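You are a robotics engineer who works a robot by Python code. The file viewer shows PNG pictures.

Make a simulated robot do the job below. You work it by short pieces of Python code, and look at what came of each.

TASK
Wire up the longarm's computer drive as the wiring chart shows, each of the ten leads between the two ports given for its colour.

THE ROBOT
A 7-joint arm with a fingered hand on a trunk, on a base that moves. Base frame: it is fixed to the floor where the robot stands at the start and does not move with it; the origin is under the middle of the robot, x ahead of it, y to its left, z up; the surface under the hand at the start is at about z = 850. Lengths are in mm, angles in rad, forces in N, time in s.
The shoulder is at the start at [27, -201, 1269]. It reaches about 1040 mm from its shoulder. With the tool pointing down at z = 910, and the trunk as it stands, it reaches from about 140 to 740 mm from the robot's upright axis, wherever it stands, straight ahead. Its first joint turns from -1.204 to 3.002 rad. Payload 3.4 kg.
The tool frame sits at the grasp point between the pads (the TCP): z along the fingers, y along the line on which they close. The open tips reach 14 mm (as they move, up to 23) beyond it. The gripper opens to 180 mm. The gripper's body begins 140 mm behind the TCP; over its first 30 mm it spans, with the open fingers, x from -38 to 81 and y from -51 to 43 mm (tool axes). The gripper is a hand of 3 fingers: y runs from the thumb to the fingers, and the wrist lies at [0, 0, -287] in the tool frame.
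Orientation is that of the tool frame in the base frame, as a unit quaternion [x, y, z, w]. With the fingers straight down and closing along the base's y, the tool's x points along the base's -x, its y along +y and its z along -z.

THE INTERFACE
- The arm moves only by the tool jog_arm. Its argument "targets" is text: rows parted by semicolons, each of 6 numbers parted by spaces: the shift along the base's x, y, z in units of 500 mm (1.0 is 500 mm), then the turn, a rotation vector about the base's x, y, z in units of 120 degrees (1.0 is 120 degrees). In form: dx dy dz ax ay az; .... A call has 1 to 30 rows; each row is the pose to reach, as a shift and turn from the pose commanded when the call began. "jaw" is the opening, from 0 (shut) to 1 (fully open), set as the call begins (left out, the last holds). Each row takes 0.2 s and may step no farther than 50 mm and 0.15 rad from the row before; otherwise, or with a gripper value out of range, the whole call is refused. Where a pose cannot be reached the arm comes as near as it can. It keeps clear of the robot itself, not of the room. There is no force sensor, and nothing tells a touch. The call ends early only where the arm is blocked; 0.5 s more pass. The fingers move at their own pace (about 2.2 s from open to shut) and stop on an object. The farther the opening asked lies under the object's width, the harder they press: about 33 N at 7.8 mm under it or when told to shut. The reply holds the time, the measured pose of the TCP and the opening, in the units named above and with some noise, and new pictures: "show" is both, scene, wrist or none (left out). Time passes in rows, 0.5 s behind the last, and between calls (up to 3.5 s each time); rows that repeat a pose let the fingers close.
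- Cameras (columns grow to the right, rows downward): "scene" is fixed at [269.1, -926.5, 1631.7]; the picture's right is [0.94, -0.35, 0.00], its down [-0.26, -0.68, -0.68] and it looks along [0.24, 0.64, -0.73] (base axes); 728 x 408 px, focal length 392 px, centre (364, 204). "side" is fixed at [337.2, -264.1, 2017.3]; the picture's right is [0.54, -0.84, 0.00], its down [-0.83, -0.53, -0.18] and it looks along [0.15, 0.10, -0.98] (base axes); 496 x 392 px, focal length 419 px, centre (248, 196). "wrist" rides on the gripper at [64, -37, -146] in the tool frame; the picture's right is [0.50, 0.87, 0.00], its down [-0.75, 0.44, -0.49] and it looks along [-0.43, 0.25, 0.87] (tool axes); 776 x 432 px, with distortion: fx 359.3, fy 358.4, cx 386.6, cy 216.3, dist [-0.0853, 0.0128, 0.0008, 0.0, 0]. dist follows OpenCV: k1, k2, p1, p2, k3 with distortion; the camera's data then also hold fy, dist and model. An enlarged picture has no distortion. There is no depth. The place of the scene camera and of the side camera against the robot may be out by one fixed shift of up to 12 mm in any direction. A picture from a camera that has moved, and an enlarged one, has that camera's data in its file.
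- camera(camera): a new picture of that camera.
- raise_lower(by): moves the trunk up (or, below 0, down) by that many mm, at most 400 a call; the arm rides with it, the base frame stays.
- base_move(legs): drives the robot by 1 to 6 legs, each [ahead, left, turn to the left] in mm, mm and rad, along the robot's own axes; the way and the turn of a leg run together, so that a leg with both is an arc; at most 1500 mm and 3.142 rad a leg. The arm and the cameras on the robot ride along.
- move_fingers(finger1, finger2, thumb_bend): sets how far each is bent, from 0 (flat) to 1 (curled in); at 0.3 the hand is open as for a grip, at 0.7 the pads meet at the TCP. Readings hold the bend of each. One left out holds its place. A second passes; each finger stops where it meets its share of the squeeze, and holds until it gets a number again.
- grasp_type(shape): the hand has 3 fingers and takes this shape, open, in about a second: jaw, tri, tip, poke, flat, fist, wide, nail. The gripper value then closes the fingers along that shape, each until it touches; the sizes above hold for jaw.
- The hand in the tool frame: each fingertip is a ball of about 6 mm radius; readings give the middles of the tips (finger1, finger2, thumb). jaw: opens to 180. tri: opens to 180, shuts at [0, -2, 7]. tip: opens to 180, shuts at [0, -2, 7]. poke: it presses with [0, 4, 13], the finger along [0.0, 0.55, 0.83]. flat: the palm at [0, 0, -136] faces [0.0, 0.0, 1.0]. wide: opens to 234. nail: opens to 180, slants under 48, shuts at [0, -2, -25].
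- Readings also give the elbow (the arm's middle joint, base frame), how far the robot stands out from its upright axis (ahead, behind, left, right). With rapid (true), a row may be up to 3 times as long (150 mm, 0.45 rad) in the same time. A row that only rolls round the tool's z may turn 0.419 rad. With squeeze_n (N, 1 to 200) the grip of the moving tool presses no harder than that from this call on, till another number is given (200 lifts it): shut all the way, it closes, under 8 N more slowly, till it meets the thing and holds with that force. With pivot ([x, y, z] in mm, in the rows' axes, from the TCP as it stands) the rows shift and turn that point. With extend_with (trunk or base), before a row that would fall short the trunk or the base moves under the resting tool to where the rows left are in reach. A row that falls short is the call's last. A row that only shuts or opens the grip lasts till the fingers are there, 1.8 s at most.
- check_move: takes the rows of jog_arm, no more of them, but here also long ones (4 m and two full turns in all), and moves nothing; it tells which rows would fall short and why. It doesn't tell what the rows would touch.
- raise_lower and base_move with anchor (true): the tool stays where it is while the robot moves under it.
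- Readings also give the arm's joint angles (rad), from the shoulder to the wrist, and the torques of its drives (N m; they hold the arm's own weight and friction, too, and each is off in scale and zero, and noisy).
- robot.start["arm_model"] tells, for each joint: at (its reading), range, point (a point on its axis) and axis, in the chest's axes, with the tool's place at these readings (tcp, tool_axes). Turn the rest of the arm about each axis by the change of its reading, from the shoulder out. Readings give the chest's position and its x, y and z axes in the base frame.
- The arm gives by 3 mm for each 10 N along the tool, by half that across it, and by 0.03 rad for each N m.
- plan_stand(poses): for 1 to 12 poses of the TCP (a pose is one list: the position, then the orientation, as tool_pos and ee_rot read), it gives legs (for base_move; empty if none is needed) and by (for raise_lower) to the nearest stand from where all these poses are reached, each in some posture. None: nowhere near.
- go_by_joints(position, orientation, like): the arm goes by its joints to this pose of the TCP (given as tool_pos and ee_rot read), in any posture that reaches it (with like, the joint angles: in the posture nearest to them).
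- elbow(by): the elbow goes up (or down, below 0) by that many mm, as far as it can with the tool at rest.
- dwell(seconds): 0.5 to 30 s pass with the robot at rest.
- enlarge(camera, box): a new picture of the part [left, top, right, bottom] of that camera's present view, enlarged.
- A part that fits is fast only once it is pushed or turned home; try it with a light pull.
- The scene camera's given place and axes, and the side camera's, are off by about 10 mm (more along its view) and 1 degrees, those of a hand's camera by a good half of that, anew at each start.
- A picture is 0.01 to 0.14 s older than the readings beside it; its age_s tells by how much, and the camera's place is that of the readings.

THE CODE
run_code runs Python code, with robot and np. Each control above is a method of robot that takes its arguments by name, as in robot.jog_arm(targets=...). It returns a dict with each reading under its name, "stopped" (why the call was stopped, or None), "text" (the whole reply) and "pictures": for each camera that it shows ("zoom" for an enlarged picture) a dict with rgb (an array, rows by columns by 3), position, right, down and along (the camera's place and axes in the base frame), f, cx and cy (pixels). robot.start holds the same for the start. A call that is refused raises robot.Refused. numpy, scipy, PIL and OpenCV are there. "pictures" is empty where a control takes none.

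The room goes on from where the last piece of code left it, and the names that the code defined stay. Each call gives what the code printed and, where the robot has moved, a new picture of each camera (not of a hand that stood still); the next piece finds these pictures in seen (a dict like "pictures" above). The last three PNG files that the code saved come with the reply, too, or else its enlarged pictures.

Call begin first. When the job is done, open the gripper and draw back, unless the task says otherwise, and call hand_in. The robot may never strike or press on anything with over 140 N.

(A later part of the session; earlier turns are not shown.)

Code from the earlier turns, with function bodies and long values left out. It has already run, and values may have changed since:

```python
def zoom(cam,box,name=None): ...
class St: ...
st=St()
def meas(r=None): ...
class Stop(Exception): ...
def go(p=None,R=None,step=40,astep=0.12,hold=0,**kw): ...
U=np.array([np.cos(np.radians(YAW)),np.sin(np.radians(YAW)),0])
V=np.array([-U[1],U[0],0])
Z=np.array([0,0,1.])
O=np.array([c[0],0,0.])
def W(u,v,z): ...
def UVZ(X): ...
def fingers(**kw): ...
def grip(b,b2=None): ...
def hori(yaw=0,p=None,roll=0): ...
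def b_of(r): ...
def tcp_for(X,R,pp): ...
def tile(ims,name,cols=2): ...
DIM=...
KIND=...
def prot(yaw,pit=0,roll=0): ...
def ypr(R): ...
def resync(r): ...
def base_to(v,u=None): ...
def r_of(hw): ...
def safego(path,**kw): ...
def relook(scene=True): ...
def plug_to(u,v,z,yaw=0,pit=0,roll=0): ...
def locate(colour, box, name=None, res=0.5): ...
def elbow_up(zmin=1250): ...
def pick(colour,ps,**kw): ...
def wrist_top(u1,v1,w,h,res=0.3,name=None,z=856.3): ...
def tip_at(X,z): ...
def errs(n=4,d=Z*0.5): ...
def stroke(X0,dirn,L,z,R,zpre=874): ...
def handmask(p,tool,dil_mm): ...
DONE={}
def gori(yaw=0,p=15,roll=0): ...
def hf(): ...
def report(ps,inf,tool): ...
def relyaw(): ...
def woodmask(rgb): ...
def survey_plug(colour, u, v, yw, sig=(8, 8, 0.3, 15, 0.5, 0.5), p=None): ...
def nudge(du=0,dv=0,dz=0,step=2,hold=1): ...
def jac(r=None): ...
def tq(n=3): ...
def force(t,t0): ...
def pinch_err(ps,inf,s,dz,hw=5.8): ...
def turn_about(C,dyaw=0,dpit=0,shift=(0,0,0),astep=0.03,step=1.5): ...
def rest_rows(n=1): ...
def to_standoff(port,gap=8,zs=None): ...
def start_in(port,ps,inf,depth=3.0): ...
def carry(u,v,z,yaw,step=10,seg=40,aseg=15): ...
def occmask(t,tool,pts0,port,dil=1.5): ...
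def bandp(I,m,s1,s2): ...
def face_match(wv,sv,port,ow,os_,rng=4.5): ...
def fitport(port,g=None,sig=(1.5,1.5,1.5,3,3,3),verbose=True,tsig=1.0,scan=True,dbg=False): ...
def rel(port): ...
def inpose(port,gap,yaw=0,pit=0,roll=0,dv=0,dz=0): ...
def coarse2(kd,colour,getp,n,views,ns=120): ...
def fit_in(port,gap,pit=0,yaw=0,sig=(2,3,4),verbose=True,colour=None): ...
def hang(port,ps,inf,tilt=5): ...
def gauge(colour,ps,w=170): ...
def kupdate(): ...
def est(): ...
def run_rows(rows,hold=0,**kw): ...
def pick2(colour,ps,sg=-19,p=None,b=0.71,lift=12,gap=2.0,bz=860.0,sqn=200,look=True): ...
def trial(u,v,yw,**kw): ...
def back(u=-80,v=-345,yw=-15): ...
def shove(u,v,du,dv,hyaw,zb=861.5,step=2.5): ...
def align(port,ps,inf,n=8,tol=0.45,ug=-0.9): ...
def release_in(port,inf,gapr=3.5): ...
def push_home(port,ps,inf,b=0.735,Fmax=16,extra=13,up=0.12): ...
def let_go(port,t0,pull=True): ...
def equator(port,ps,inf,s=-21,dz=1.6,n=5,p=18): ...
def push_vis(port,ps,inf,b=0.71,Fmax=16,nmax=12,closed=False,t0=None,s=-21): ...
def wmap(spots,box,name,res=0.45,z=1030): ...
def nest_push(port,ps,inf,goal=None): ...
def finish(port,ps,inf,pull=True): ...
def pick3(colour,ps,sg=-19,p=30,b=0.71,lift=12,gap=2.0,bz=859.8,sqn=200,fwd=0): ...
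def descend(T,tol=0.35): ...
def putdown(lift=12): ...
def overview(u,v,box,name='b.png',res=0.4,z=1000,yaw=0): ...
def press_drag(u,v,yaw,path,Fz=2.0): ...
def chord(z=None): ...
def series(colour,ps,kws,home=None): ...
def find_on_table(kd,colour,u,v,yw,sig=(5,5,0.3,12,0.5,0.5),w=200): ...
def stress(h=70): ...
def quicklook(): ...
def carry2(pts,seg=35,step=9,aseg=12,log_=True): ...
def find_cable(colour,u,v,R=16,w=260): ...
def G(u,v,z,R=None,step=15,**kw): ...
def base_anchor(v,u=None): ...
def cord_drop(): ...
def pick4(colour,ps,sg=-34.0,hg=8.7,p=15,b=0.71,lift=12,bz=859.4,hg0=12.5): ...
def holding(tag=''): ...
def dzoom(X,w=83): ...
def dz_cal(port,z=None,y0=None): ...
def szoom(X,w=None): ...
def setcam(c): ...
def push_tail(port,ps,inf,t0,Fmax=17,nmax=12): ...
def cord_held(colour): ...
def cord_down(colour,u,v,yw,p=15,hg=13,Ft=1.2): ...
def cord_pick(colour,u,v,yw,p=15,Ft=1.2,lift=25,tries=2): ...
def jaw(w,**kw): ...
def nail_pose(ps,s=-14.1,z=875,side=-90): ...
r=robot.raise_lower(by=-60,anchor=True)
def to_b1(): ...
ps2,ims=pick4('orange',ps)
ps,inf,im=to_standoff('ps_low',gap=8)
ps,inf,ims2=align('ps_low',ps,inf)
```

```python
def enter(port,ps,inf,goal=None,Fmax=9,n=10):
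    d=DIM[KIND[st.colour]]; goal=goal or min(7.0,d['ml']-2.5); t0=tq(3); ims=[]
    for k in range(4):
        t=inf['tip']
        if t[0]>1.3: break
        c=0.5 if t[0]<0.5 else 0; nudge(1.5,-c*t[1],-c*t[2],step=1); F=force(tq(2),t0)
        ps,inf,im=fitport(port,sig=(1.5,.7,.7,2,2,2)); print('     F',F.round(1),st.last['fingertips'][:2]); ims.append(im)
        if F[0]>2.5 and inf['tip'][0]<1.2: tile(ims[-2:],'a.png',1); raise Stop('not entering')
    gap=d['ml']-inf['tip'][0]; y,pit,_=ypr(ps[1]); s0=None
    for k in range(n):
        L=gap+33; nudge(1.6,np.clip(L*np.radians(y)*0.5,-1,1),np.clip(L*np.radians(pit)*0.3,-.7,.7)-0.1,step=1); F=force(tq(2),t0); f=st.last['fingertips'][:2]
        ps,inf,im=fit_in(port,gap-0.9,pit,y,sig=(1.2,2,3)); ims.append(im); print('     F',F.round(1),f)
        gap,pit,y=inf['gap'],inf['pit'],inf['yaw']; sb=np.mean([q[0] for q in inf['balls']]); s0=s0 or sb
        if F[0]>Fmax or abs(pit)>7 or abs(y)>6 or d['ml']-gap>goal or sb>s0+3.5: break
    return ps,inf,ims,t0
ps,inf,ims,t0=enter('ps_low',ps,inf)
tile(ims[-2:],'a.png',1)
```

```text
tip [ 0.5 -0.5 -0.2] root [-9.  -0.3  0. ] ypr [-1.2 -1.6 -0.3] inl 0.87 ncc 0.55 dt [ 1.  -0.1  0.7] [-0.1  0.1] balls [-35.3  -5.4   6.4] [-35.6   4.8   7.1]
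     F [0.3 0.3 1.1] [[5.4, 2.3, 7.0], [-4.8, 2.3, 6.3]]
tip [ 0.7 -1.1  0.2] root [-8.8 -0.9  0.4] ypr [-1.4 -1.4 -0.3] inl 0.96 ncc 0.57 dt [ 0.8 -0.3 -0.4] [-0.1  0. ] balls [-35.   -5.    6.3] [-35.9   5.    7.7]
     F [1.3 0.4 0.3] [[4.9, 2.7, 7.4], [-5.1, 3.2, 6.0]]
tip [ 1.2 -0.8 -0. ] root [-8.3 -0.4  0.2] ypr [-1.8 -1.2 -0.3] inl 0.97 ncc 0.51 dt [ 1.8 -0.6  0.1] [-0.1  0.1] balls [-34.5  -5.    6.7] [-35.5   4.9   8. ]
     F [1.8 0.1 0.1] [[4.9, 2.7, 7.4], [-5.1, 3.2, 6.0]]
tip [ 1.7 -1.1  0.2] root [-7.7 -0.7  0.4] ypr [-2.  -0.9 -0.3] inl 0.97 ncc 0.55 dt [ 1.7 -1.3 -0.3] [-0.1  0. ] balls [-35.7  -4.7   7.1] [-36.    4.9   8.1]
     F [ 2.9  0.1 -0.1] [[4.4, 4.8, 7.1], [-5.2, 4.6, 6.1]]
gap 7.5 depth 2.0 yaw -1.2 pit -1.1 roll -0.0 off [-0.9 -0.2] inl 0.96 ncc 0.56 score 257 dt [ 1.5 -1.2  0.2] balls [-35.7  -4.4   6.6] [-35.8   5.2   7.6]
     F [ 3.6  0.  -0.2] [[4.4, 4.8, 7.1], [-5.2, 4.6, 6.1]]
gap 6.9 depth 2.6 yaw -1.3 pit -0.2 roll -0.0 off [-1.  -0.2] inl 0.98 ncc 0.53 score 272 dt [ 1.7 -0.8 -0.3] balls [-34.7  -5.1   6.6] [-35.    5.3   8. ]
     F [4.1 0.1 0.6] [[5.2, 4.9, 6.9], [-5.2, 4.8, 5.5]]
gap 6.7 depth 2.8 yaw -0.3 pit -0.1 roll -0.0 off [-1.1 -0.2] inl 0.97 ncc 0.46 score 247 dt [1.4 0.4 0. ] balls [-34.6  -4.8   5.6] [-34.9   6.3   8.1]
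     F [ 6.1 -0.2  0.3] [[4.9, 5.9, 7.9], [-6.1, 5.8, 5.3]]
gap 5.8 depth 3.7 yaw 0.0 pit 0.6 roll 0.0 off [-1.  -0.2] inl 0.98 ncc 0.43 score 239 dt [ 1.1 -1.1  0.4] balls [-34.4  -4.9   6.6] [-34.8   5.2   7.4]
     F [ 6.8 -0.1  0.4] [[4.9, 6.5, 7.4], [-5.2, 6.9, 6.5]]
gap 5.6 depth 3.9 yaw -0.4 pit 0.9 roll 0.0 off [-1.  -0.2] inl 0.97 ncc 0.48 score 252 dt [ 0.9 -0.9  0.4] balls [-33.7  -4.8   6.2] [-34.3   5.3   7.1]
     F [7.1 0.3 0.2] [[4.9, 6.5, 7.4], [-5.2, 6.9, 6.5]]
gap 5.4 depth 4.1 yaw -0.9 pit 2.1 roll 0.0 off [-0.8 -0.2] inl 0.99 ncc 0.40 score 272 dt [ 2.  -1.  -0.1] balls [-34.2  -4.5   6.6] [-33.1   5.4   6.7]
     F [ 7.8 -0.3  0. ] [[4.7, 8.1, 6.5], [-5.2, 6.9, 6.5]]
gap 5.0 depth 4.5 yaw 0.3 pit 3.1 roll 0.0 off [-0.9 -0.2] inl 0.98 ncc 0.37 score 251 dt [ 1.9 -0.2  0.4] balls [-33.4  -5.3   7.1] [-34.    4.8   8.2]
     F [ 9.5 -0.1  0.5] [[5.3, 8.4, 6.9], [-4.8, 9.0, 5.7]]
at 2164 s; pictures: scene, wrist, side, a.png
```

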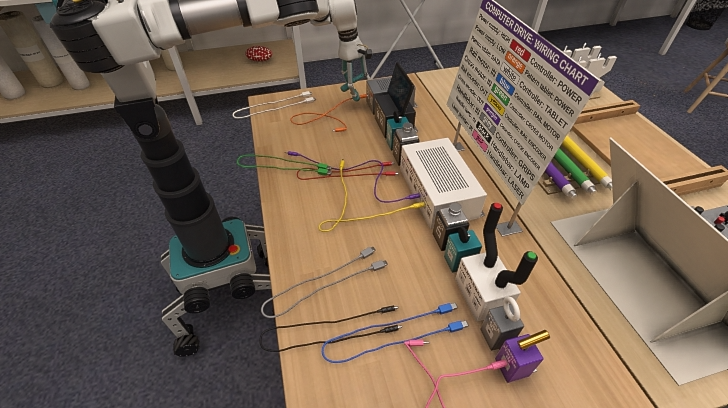

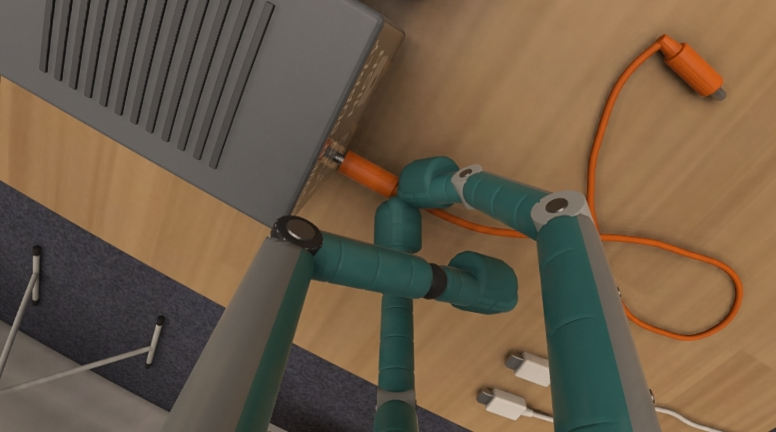

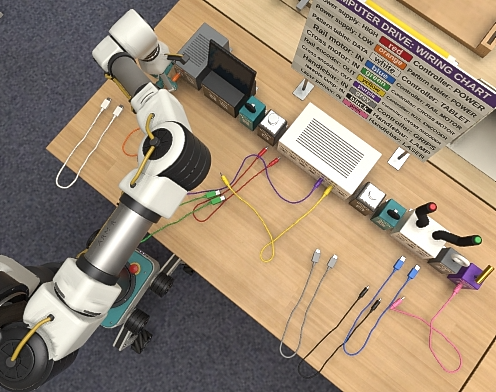

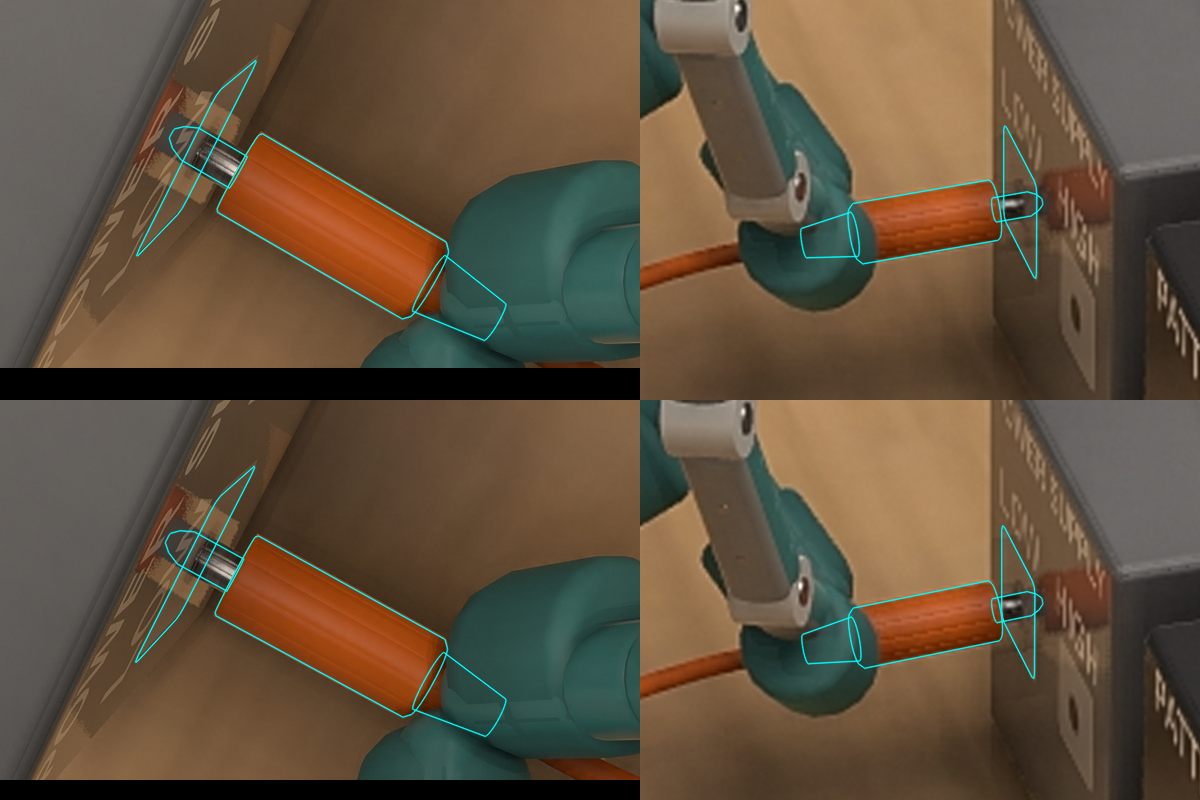

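```python
ps,inf,ims=push_tail('ps_low',ps,inf,t0)
tile(ims[-2:],'a.png',1)
```

```text
gap 5.3 depth 4.2 yaw -2.8 pit 3.5 roll 0.0 off [-0.1 -0.1] inl 0.96 ncc 0.26 score 235 dt [ 0.6 -0.3 -1. ] balls [-33.4  -5.8   9.5] [-30.    4.3  10.6]
     F [ 6.8 -0.4  0.5] [[4.6, 10.6, 6.5], [-5.3, 6.7, 5.7]]
gap 2.6 depth 6.9 yaw -2.0 pit 3.8 roll -0.0 off [0.4 0.1] inl 0.93 ncc 0.37 score 219 dt [3.2 0.2 0.7] balls [-33.2  -6.   10.2] [-31.1   4.   11. ]
     F [ 7.8 -0.7  0.7] [[4.6, 10.6, 6.5], [-5.4, 8.1, 6.0]]
gap 2.4 depth 7.1 yaw 0.1 pit 1.8 roll 0.0 off [ 0.  -0.1] inl 0.95 ncc 0.37 score 210 dt [2.7 0.9 0.6] balls [-32.8  -5.7  10.2] [-30.3   4.3  11. ]
     F [ 8.5  0.2 -0. ] [[4.6, 10.6, 6.5], [-5.4, 8.1, 6.0]]
gap 3.9 depth 5.6 yaw -2.6 pit 6.9 roll 0.0 off [-0.1 -0.4] inl 0.79 ncc 0.53 score -71 dt [2.2 3.6 0.5] balls [-17.   -3.8  15.5] [-12.8   5.2  16.6]
     F [-0.4  0.2  0.4] [[4.7, 3.1, 5.9], [-4.1, -1.5, 5.0]]
at 2170 s; pictures: scene, wrist, side, a.png
```

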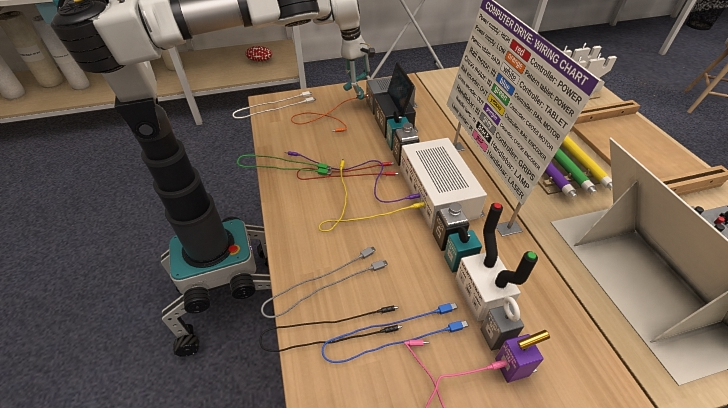

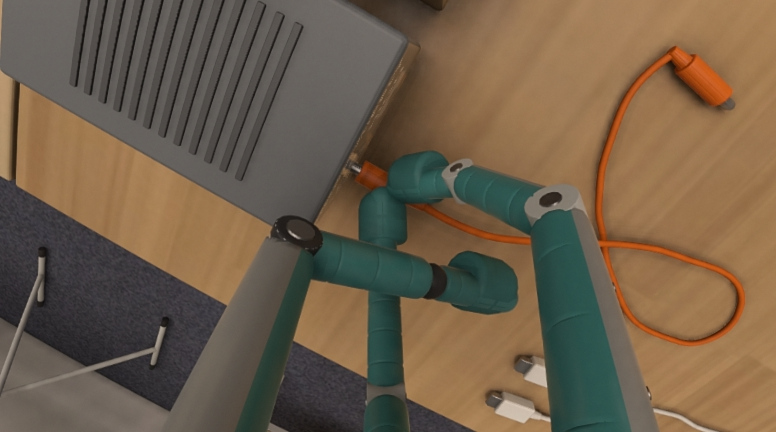

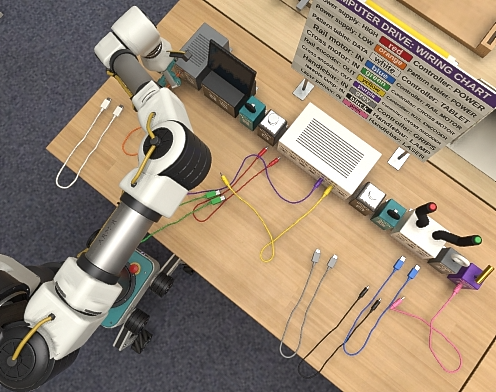

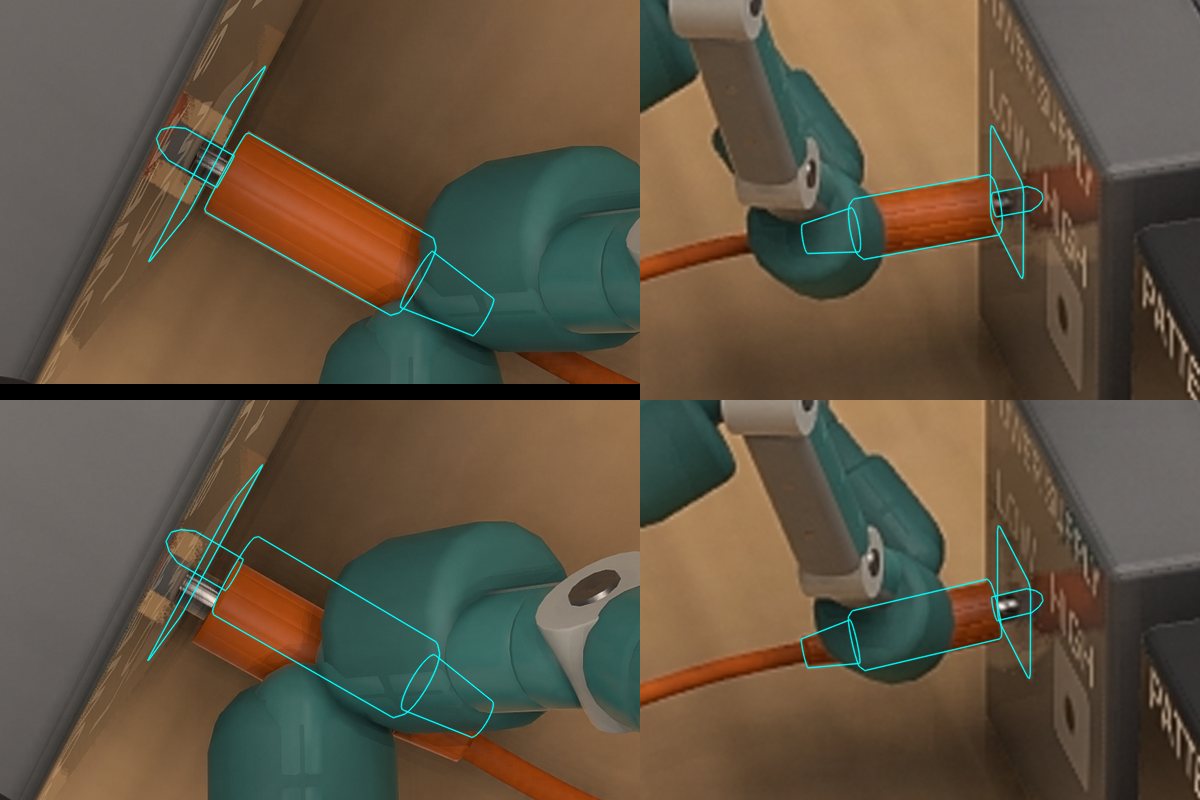

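```python
def regrip_tail(port,inf,p=22,back=None):
    d=DIM[KIND[st.colour]]; sb=np.mean([q[0] for q in inf['balls']]); popped=sb>-30
    if not popped: nudge(-2.5,0,0,step=2.5,hold=0)
    else: nudge(0,0,2,hold=0)
    grip(b_of(r_of(max(5.8,d['hw']))+3.5)); st.last=robot.dwell(seconds=0.5)
    if popped: nudge(-36-sb,0,0,step=5,hold=0)
    turn_about(meas()[0],0,p-(90-np.degrees(np.arcsin(-st.R.apply([0,0,1])[2]))),step=4,astep=0.06)
    ps,inf,im=fit_in(port,inf['gap'],inf['pit']+1,0,sig=(1.5,2,3))
    if inf['score']<120: tile([im],'a.png',1); raise Stop('lost')
    ps,inf,im1=equator(port,ps,inf,s=-38,dz=0.5,p=p)
    t0=tq(3); grip(0.71); print('  closed',st.last['fingertips'][:2],force(tq(2),t0).round(1))
    ps,inf,im2=fit_in(port,inf['gap'],inf['pit'],inf['yaw'],sig=(1,3,3))
    return ps,inf,[im1,im2],t0
inf['gap']=4.5; inf['pit']=3
ps,inf,ims0,t0=regrip_tail('ps_low',inf)
ps,inf,ims=push_tail('ps_low',ps,inf,t0)
tile(ims0[-1:]+ims[-1:],'a.png',1)
```

```text
gap 4.3 depth 5.2 yaw -1.1 pit 5.2 roll 0.0 off [-0.8 -0.3] inl 0.88 ncc 0.62 score 268 dt [ 2.1 -1.8  0.2] balls [-41.7 -19.   13.6] [-42.8  11.4  13.8]
gap 4.4 depth 5.1 yaw -1.2 pit 5.1 roll 0.0 off [-0.9 -0.3] inl 0.90 ncc 0.57 score 301 dt [ 0.6 -1.  -0.2] balls [-40.5 -15.1   1.9] [-41.2  15.3   1.8]
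gap 4.2 depth 5.3 yaw -1.3 pit 5.2 roll 0.0 off [-0.8 -0.3] inl 0.90 ncc 0.59 score 254 dt [ 0.7 -1.4  0.9] balls [-41.3 -14.2   1.4] [-42.1  16.2   1.4]
gap 4.2 depth 5.3 yaw -1.3 pit 5.1 roll -0.0 off [-0.8 -0.4] inl 0.90 ncc 0.58 score 260 dt [ 0.6 -2.1 -0.2] balls [-39.9 -14.6  -0.4] [-40.7  15.8  -0.4]
  residual [-0.5 -0.3  0.1]
  closed [[6.9, 2.3, 7.7], [-5.6, 0.9, 7.8]] [ 4.9 -0.4  1.7]
gap 4.3 depth 5.2 yaw -2.4 pit 4.0 roll 0.0 off [-0.8 -0.3] inl 0.95 ncc 0.55 score 208 dt [ 2.2 -0.3 -0.6] balls [-35.6  -6.4  -1. ] [-34.6   6.1  -0.5]
gap 4.3 depth 5.2 yaw -0.1 pit 2.8 roll 0.0 off [-1.2 -0.4] inl 0.97 ncc 0.65 score 186 dt [ 1.7 -0.7 -0.5] balls [-35.7  -6.4  -0.8] [-35.    6.7  -0.4]
     F [ 6.7 -1.   1.1] [[6.9, 2.3, 7.7], [-6.2, 1.8, 7.5]]
gap 4.2 depth 5.3 yaw -0.0 pit 2.8 roll 0.0 off [-1.1 -0.4] inl 0.97 ncc 0.65 score 190 dt [ 1.  -1.1 -0.2] balls [-35.1  -6.4  -0.7] [-34.5   6.7  -0.3]
     F [ 7.4 -0.1  1.4] [[6.9, 2.3, 7.7], [-6.2, 1.8, 7.5]]
gap 4.3 depth 5.2 yaw -1.4 pit 1.8 roll 0.0 off [-1.2 -0.2] inl 0.95 ncc 0.62 score 201 dt [ 1.6 -1.1 -0.3] balls [-35.1  -6.8   0.3] [-35.5   6.   -0.3]
     F [9.3 0.  1. ] [[6.8, 2.8, 7.8], [-6.0, 3.4, 8.2]]
gap 4.0 depth 5.5 yaw -1.7 pit 1.6 roll 0.0 off [-0.9 -0.3] inl 0.98 ncc 0.65 score 187 dt [ 1.1 -1.   1.2] balls [-34.3  -6.2  -0. ] [-34.9   7.8  -0.6]
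     F [10.7 -0.5  0.7] [[6.3, 3.7, 7.5], [-7.7, 4.4, 7.8]]
gap 2.6 depth 6.9 yaw -1.7 pit -1.4 roll 0.0 off [-0.7 -0.1] inl 0.97 ncc 0.62 score 185 dt [-0.3 -1.2  0.5] balls [-32.4  -8.2   1.1] [-31.5   6.6   1.4]
     F [ 9.5 -0.9  1.5] [[7.2, 2.2, 4.9], [-7.6, 1.2, 5.2]]
gap 0.1 depth 9.4 yaw 0.4 pit -0.5 roll 0.0 off [-1.  -0.2] inl 0.95 ncc 0.65 score 173 dt [ 1.1 -0.9  0.8] balls [-30.2  -7.1   1.2] [-30.1   6.6   2. ]
     F [ 9.9 -0.1  0.1] [[6.3, 0.2, 6.6], [-7.4, 0.1, 5.9]]
gap -0.2 depth 9.7 yaw 0.9 pit -1.6 roll 0.0 off [-1.2 -0.2] inl 0.95 ncc 0.66 score 173 dt [ 1.5 -1.4 -0.1] balls [-31.4  -6.7   0.7] [-31.3   5.6   0.3]
     F [10.9  0.1  1.1] [[6.1, 2.3, 6.4], [-6.2, 2.8, 6.6]]
at 2189 s; pictures: scene, wrist, side, a.png
```

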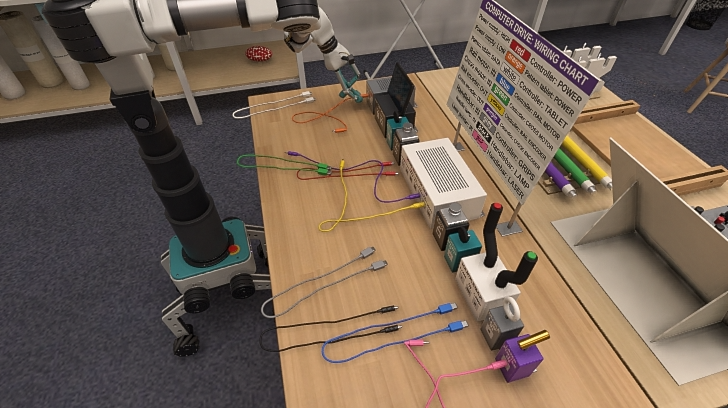

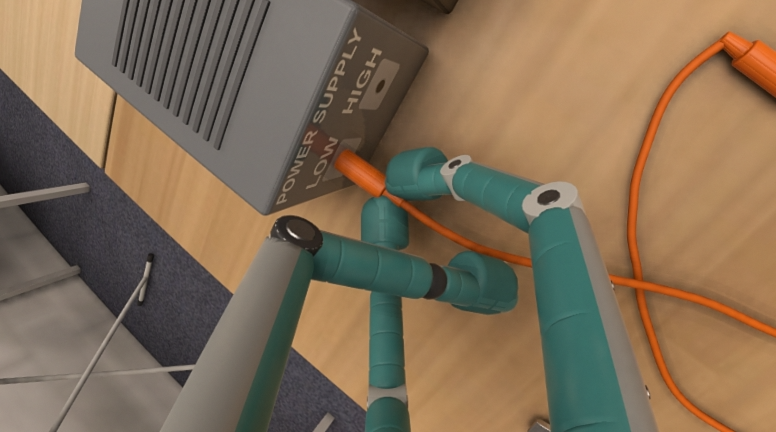

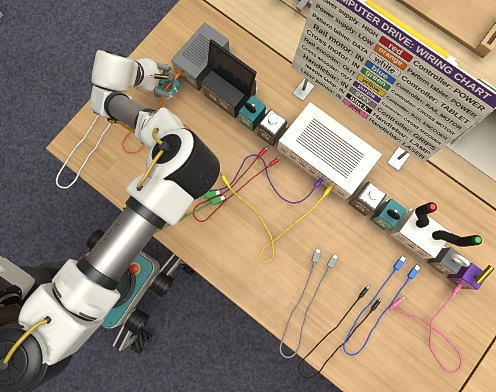

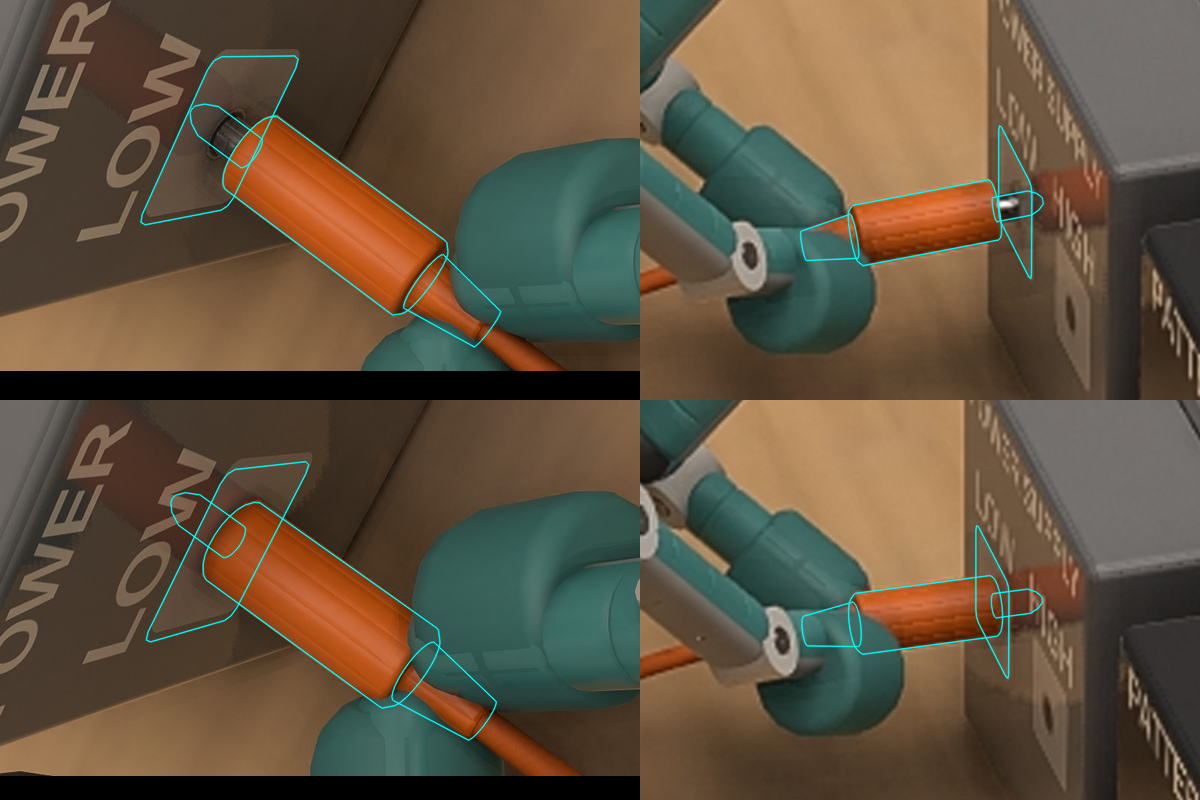

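```python
ps,inf,im=let_go('ps_low',t0); DONE['ps_low']='orange'
go(st.p+Z*40-U*30,step=15)
overview(-150,130,(20,-330,280,-20))
tile([im],'a.png',1)
```

```text
pull [-3.3 -1.1  3.9]
gap -0.0 depth 9.5 yaw 0.7 pit -2.1 roll -0.0 off [-1.1 -0.1] inl 0.88 ncc 0.67 score 310 dt [ 1. -2.  0.] balls [-65.8 -17.7  19.6] [-64.1  14.3  19.2]
at 2203 s; pictures: scene, wrist, side, b.png, a.png
```

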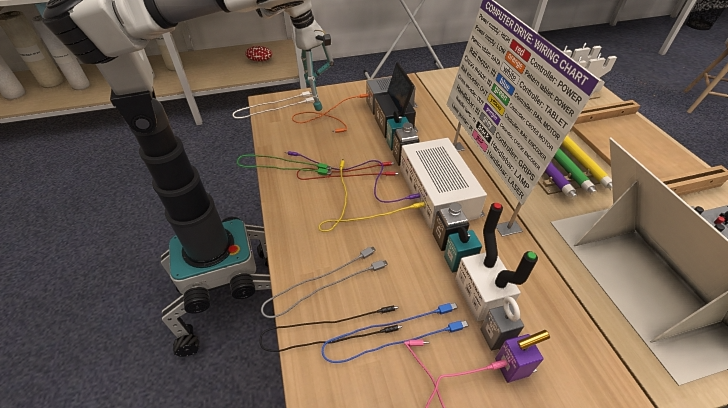

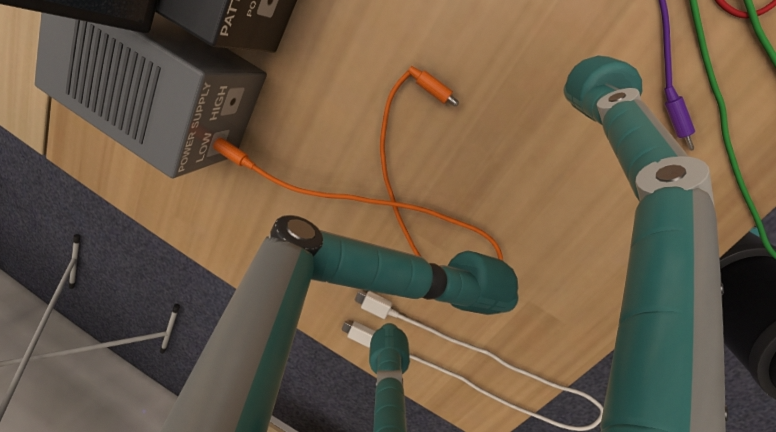

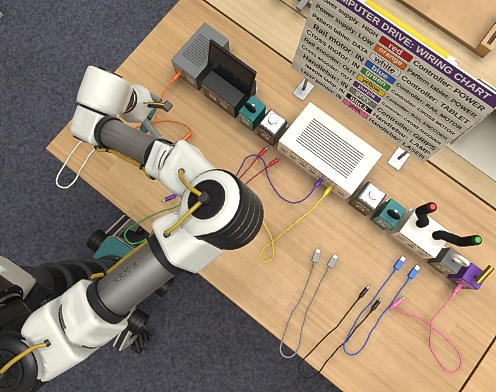

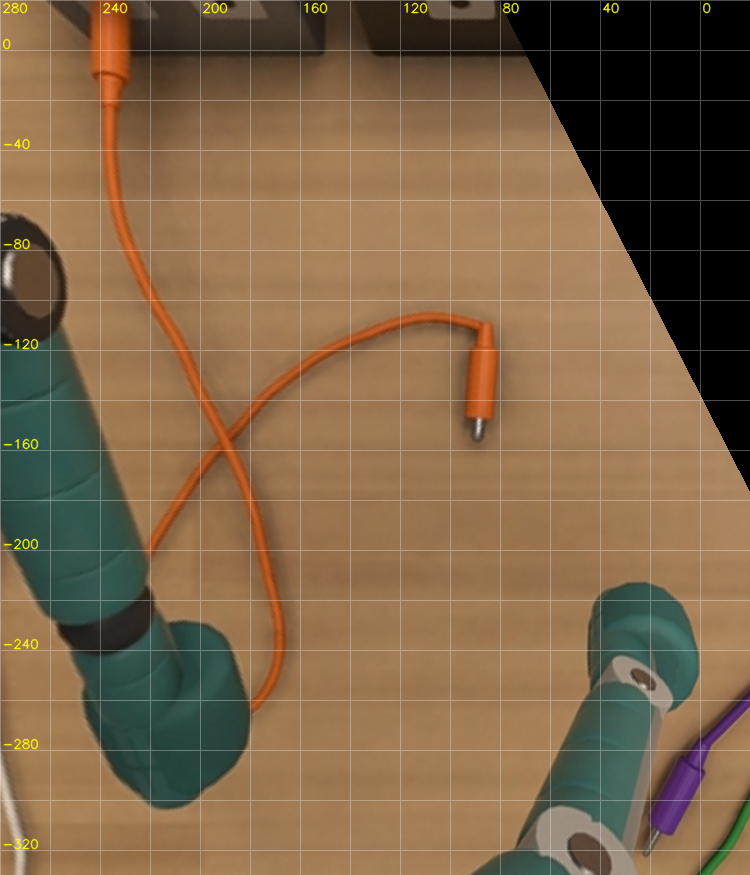

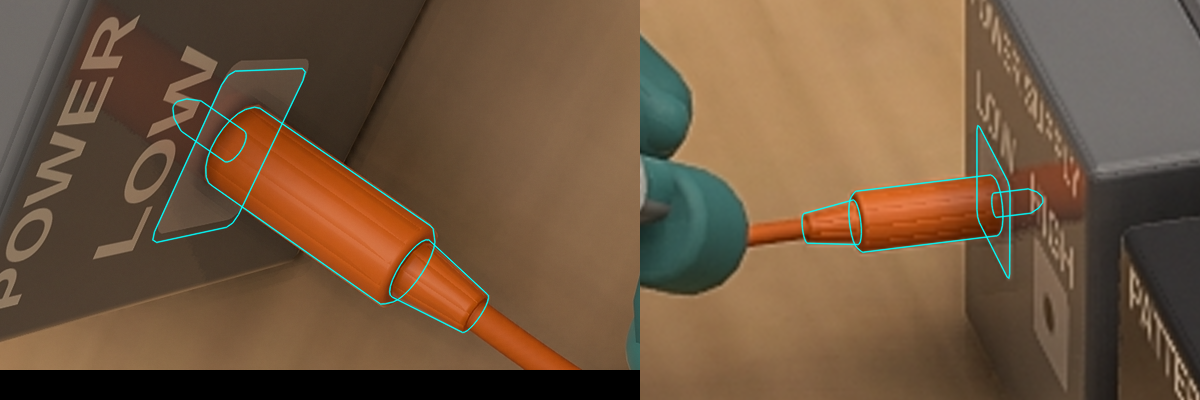

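```python
ok=cord_pick('orange',-111,136,-75,lift=15); print(ok)
if ok:
    G(-95,105,925,hori(-30,15),step=8); G(-80,92,945,hori(0,15),step=8); G(-130,92,900,step=8); G(-175,92,874,step=8); G(-205,92,870,step=8); cord_drop()
overview(-150,130,(20,-330,280,-20))
```

```text
cable at [-113.1  135.1] yaw -68 width 4.0
down: ball z 859.5 [ 0.2 -0.4 -4.1] err [0.  0.3]
cord closed [[5.6, 3.6, 6.2], [2.1, -5.1, 4.5]] lifted [[5.6, 3.6, 6.2], [2.8, -4.7, 4.9]] held 0.67 0.00
cable at [-112.6  135.5] yaw -68 width 4.0
down: ball z 860.6 [ 0.6 -0.4 -4.8] err [ 0.2 -0.6]
cord closed [[4.4, 0.0, 6.3], [-5.0, -1.6, 6.3]] lifted [[4.4, 0.0, 6.3], [-5.0, -1.6, 6.3]] held 0.67 0.73
True
[-95. 107. 925.] elbow [409.4, -138.3, 1379.9] j [ 1.71  0.34 -2.16  1.84  1.3  -1.16 -0.93] [[4.4, 0.0, 6.3], [-5.0, -1.6, 6.3]] None
[-79.  92. 944.] elbow [392.1, -177.9, 1397.9] j [ 1.77  0.45 -2.21  1.92  1.24 -1.01 -1.46] [[4.4, 0.0, 6.3], [-5.0, -1.6, 6.3]] None
[-129.   93.  898.] elbow [392.3, -192.9, 1356.6] j [ 1.61  0.48 -2.19  2.    1.02 -1.06 -1.31] [[4.4, 0.0, 6.3], [-5.0, -1.6, 6.3]] None
[-175.   92.  874.] elbow [388.2, -193.6, 1333.7] j [ 1.55  0.5  -2.22  2.09  0.9  -1.1  -1.2 ] [[4.4, 0.0, 6.3], [-5.0, -1.6, 6.3]] None
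[-206.   93.  872.] elbow [380.4, -201.0, 1313.4] j [ 1.48  0.52 -2.18  2.15  0.83 -1.18 -1.15] [[4.2, -1.3, 7.2], [-5.0, -1.6, 6.3]] None
at 2257 s; pictures: scene, wrist, side, b.png
```

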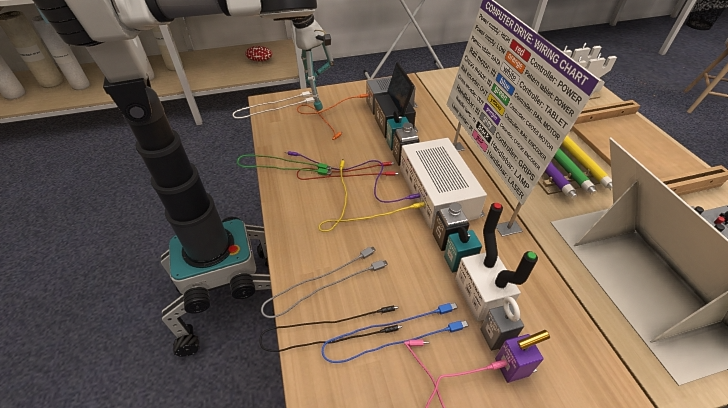

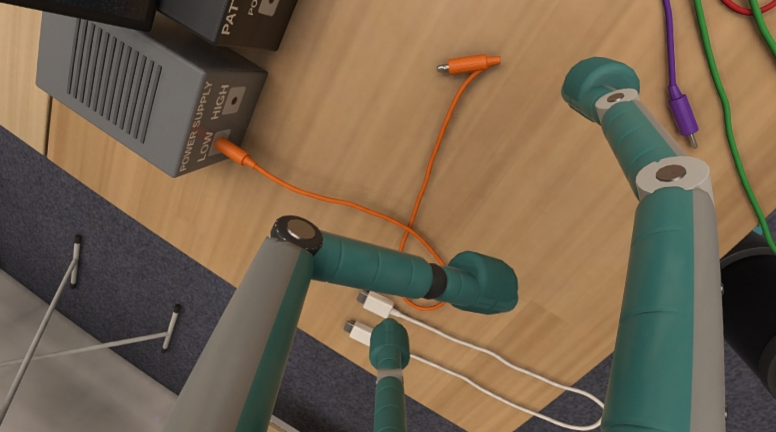

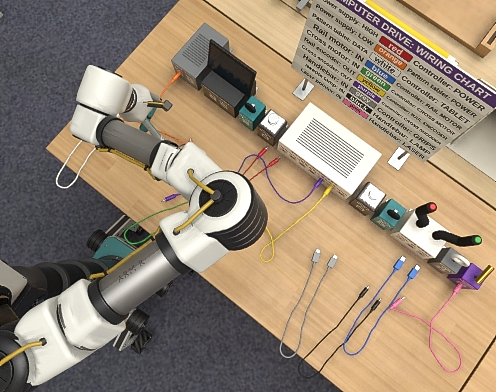

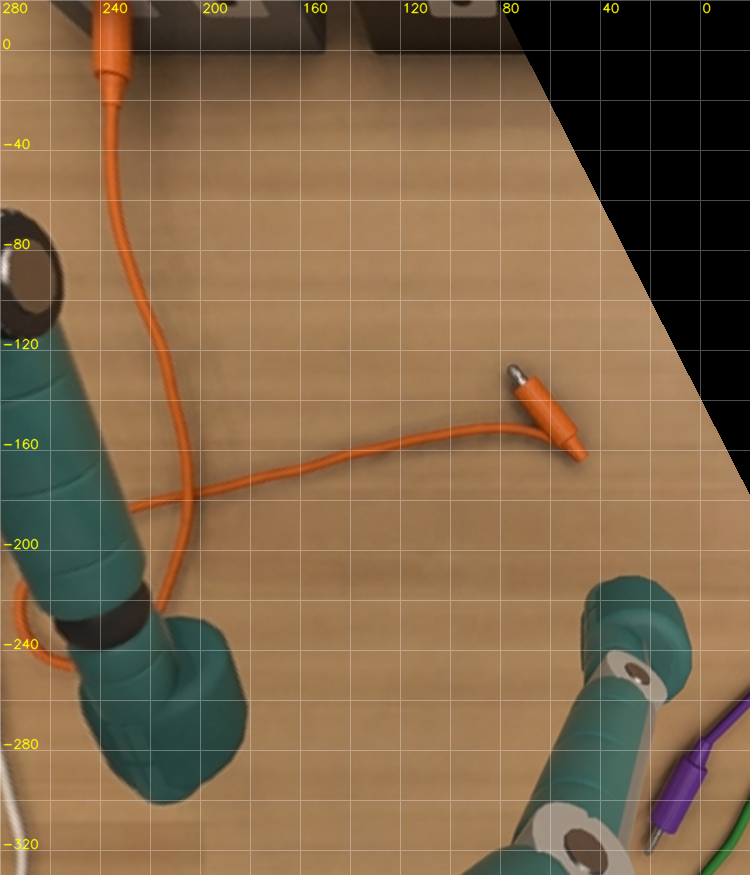

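```python
def cord_down(colour,u,v,yw,p=15,hg=12,Ft=1.0):
    R=hori(yw,p); pp=np.array([0,3.5,7.0]); grip(b_of(30))
    tp=lambda a,b,z,R: tcp_for(W(a,b,z),R,pp); t=tp(u,v,885,R); zt=max(st.p[2],925) if np.linalg.norm((t-st.p)[:2])>25 else max(st.p[2],t[2])
    safego([(st.p*[1,1,0]+Z*zt,st.R),(t*[1,1,0]+Z*zt,R),(t,R)]); go(st.p+tp(u,v,877,R)-est(),step=4,hold=1)
    c,y2,im=find_cable(colour,u,v); y2=y2+180*round((yw-y2)/180); c=c+UVZ((est()-meas()[0])+O)[:2]; R=hori(y2,p)
    go(st.p+tp(*c,872,R)-est(),R,step=4); grip(b_of(hg/0.866))
    for z in (867,864,862.5): go(st.p+tp(*c,z,R)-est(),step=3)
    t0=tq(3)
    for k in range(12):
        e=tp(*c,860,R)-est(); go(st.p+e*[.4,.4,0]-Z*(1.0 if k<1 else 0.6),step=2); F=force(tq(2),t0); bz=(est()+R.apply(pp))[2]
        if F[2]<-Ft and bz<861 or F[2]<-3: break
    print('down: ball z %.1f'%bz,F.round(1),'err',UVZ(est()-tp(*c,860,R)+O)[:2].round(1))
    return c,y2,im,t0
def cord_pinch(colour,u,v,yw,lift=12):
    c,y2,im,t0=cord_down(colour,u,v,yw); grip(0.71); f0=st.last['fingertips'][:2]; go(st.p+Z*lift,step=15); print('closed',f0,st.last['fingertips'][:2]); return c,y2
c,y2=cord_pinch('orange',-156,118,-78)
go(st.p+V*68-U*14,step=7); go(st.p-V*8-Z*9,step=4); cord_drop()
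overview(-150,130,(20,-330,280,-20))
```

```text
cable at [-156.1  118. ] yaw -76 width 4.2
down: ball z 860.2 [ 0.4 -0.  -3.4] err [-0.9  1.9]
closed [[6.0, 0.9, 6.9], [-5.5, -0.1, 7.2]] [[6.0, 0.9, 6.9], [-5.5, -0.1, 7.2]]
at 2287 s; pictures: scene, wrist, side, b.png
```

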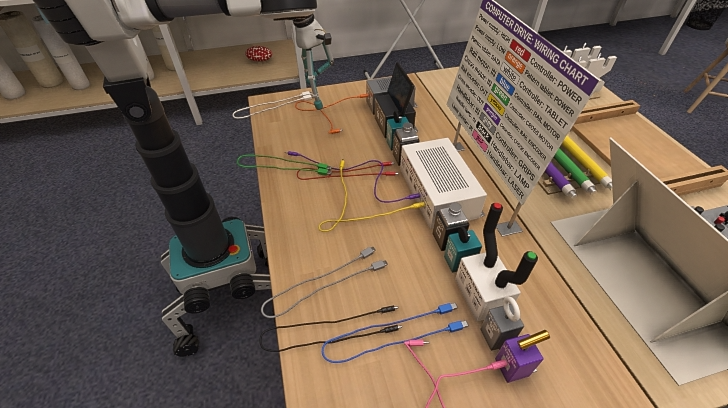

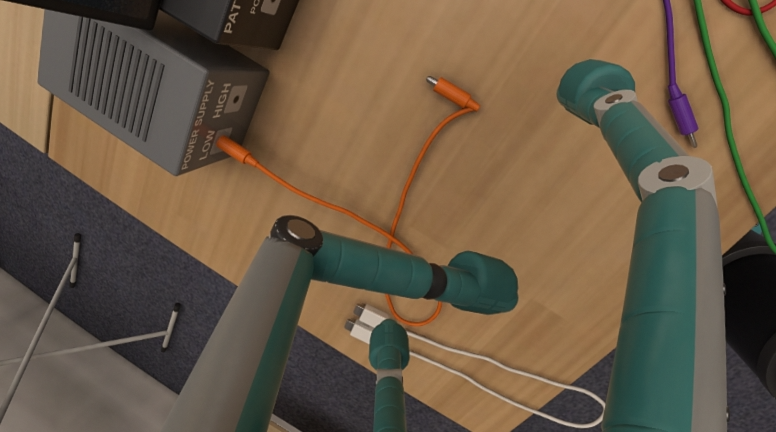

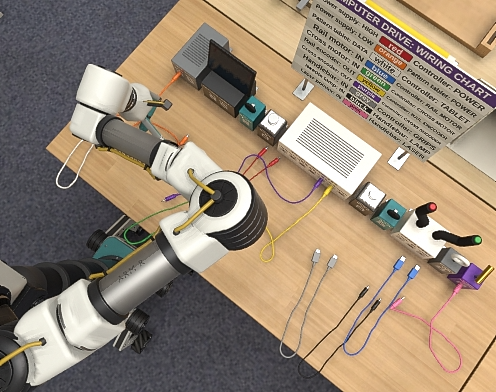

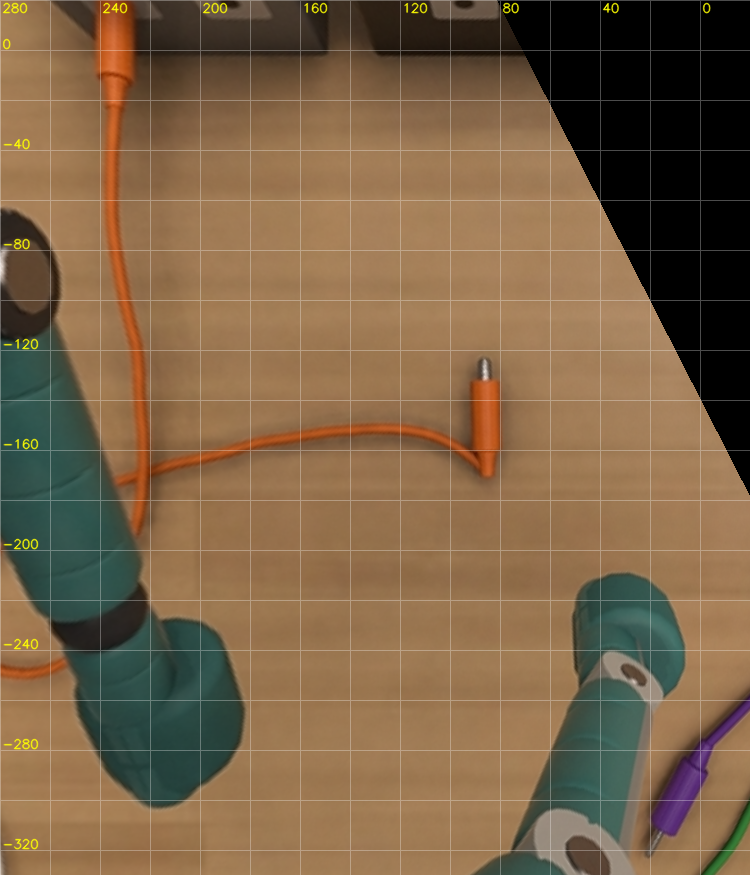

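```python
def turn_to(u,v,z,yaw,p):
    # turn the hand in steps, on the side that keeps joint 7 in range
    y0=st.hy if getattr(st,'hyR',None) is not None and (st.R*st.hyR.inv()).magnitude()<0.3 else hand_yaw()
    n=int(max(1,np.ceil(abs(yaw-y0)/60))); a=UVZ(st.p)
    safego([(W(*(a+(np.array([u,v,z])-a)*k/n)),hori(y0+(yaw-y0)*k/n,p)) for k in range(1,n+1)],step=35); st.hy,st.hyR=yaw,st.R
def hand_yaw():
    x=st.R.apply([1,0,0]); y=np.degrees(np.arctan2(x@V,x@U))+90; guess=-np.degrees(st.last['joint angles'][6]+1.6)
    return y+360*round((guess-y)/360)
def up(z=990): 
    if st.p[2]<z: go(st.p*[1,1,0]+Z*z,step=20)
def nail_pick(colour,u,v,yw,side=-90,s=-14,extra=22,sq=7):
    kd=KIND[colour]; d=DIM[kd]; up(); turn_to(min(u,-125),v,1000,yw+side,0)
    if st.last['shape']!='nail': st.last=robot.grasp_type(shape='nail')
    w=min(46,2*d['hw']+extra); jaw(w,squeeze_n=sq); jaw(w)
    ps=(W(u,v,856.2),prot(yw)); safego([nail_pose(ps,s,890,side)],step=20,hold=1)
    ps,im0=find_on_table(kd,colour,u,v,yw); ps=(ps[0]+(est()-meas()[0])*[1,1,0],ps[1])
    for z in (877,870,866,864):
        p,R=nail_pose(ps,s,z,side); go(st.p+p-est(),R,step=4)
    t0=tq(3)
    for k in range(10):
        e=p-est(); go(st.p+e*[.4,.4,0]-Z*0.8,step=2); F=force(tq(2),t0); bz=(est()+R.apply([0,0,-25]))[2]
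        if F[2]<-1.3: break
    st.dbg=[im0,zoom('wrist',[280,110,540,310])]; st.zdown=st.p[2]; T=(est(),st.R)
    jaw(0); st.last=robot.jog_arm(targets='0 0 0 0 0 0;'*3+'0 0 0 0 0 0'); f=st.last['fingertips']
    go(st.p+Z*20,step=8,hold=1); f2=st.last['fingertips']; st.dbg.append(zoom('wrist',[280,110,540,310]))
    print('nail down %.1f'%bz,F.round(1),'shut',f,'lifted',f2,st.last['width']); st.colour=colour; st.nside=side; st.ns=s
    return st.last['width']>5
def nail_at(u,v,h,yaw):
    return nail_pose((W(u,v,856),prot(yaw)),st.ns,861+h,st.nside)
def nail_go(pts,step=12):
    safego([nail_at(*q) for q in pts],step=step,astep=0.08); print(UVZ(meas()[0]).round(0),st.last['width'],np.round(st.last['joint angles'],2))
def nail_put(u,v,yaw):
    p,R=nail_at(u,v,10,yaw); go(p,R,step=6); go(st.p+nail_at(u,v,5,yaw)[0]-est(),step=3); go(st.p+nail_at(u,v,2,yaw)[0]-est(),step=2)
    w=min(46,2*DIM[KIND[st.colour]]['hw']+18); jaw(w); jaw(w); go(st.p+Z*40,step=10)
print(hand_yaw())
base_to(-30); st.kb=None
ok=nail_pick('orange',-132,86,0,side=90,s=-11); print(ok)
tile(st.dbg,'a.png',2)
```

```text
-1.4210854715202004e-14
base None [5.8, 40.4, 0.002] (array([-679.47,  -27.21]), 0.002) tool [-156.51   22.37 1000.7 ]
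NOT IN REACH: would fall short: row 4 (row 4: joint 7 at its end (1 is at the shoulder); short by 10.0 mm and 0.209 rad; another posture of the arm reaches the last pose; with extend_with the robot looks for a place from which the rows are in reach)
fingertips at the last pose, as now bent (base frame): [[640.0, 
Traceback (most recent call last):
  File "code199", line 12, in nail_pick
    kd=KIND[colour]; d=DIM[kd]; up(); turn_to(min(u,-125),v,1000,yw+side,0)
                                      ~~~~~~~^^^^^^^^^^^^^^^^^^^^^^^^^^^^^^
  File "code199", line 5, in turn_to
    safego([(W(*(a+(np.array([u,v,z])-a)*k/n)),hori(y0+(yaw-y0)*k/n,p)) for k in range(1,n+1)],step=35); st.hy,st.hyR=yaw,st.R
    ~~~~~~^^^^^^^^^^^^^^^^^^^^^^^^^^^^^^^^^^^^^^^^^^^^^^^^^^^^^^^^^^^^^^^^^^^^^^^^^^^^^^^^^^^^^^^^^^^^^
  File "code41", line 8, in safego
    rows=rows_to(path,150,0.45); reach_ok(rows[:30]); r=gopath(path,**kw)
                                 ~~~~~~~~^^^^^^^^^^^
  File "code41", line 6, in reach_ok
    if not t.startswith('every'): print('NOT IN REACH:',t[:300]); raise Stop('reach')
                                                                  ^^^^^^^^^^^^^^^^^^^
Stop: reach
at 2290 s; pictures: scene, wrist, side
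```

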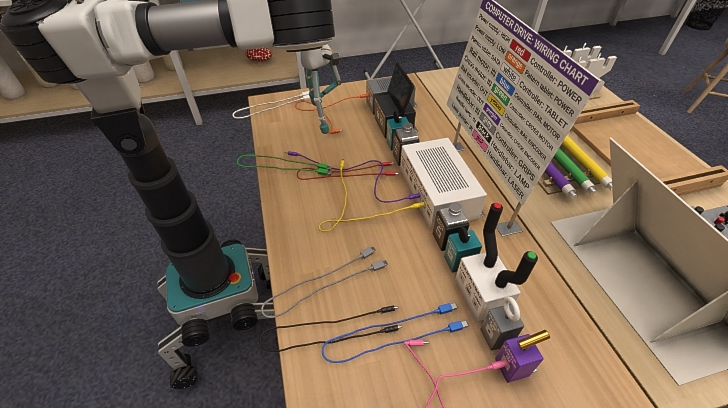

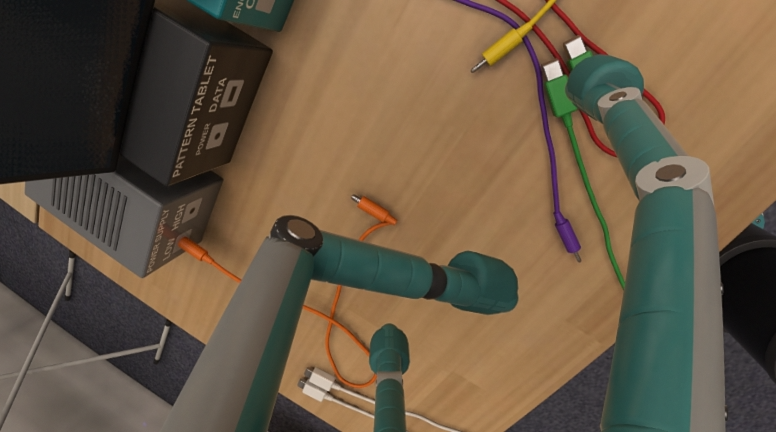

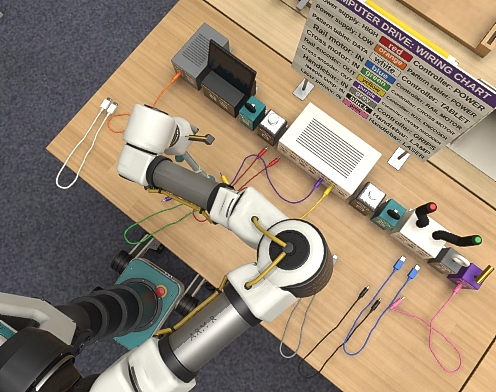

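```python
base_to(-200); st.kb=None
ok=nail_pick('orange',-132,86,0,side=90,s=-11); print(ok)
tile(st.dbg,'a.png',2)
```

```text
base None [-20.0, -128.9, -0.009] (array([-688.33, -198.23]), -0.009) tool [-160.13 -165.92 1001.6 ]
NOT IN REACH: would fall short: row 4 (row 4: joint 7 at its end (1 is at the shoulder); short by 42.0 mm and 0.262 rad; another posture of the arm reaches the last pose; with extend_with the robot looks for a place from which the rows are in reach)
fingertips at the last pose, as now bent (base frame): [[640.0, 
Traceback (most recent call last):
  File "code199", line 12, in nail_pick
    kd=KIND[colour]; d=DIM[kd]; up(); turn_to(min(u,-125),v,1000,yw+side,0)
                                      ~~~~~~~^^^^^^^^^^^^^^^^^^^^^^^^^^^^^^
  File "code199", line 5, in turn_to
    safego([(W(*(a+(np.array([u,v,z])-a)*k/n)),hori(y0+(yaw-y0)*k/n,p)) for k in range(1,n+1)],step=35); st.hy,st.hyR=yaw,st.R
    ~~~~~~^^^^^^^^^^^^^^^^^^^^^^^^^^^^^^^^^^^^^^^^^^^^^^^^^^^^^^^^^^^^^^^^^^^^^^^^^^^^^^^^^^^^^^^^^^^^^
  File "code41", line 8, in safego
    rows=rows_to(path,150,0.45); reach_ok(rows[:30]); r=gopath(path,**kw)
                                 ~~~~~~~~^^^^^^^^^^^
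  File "code41", line 6, in reach_ok
    if not t.startswith('every'): print('NOT IN REACH:',t[:300]); raise Stop('reach')
                                                                  ^^^^^^^^^^^^^^^^^^^
Stop: reach
at 2292 s; pictures: scene, wrist, side
```

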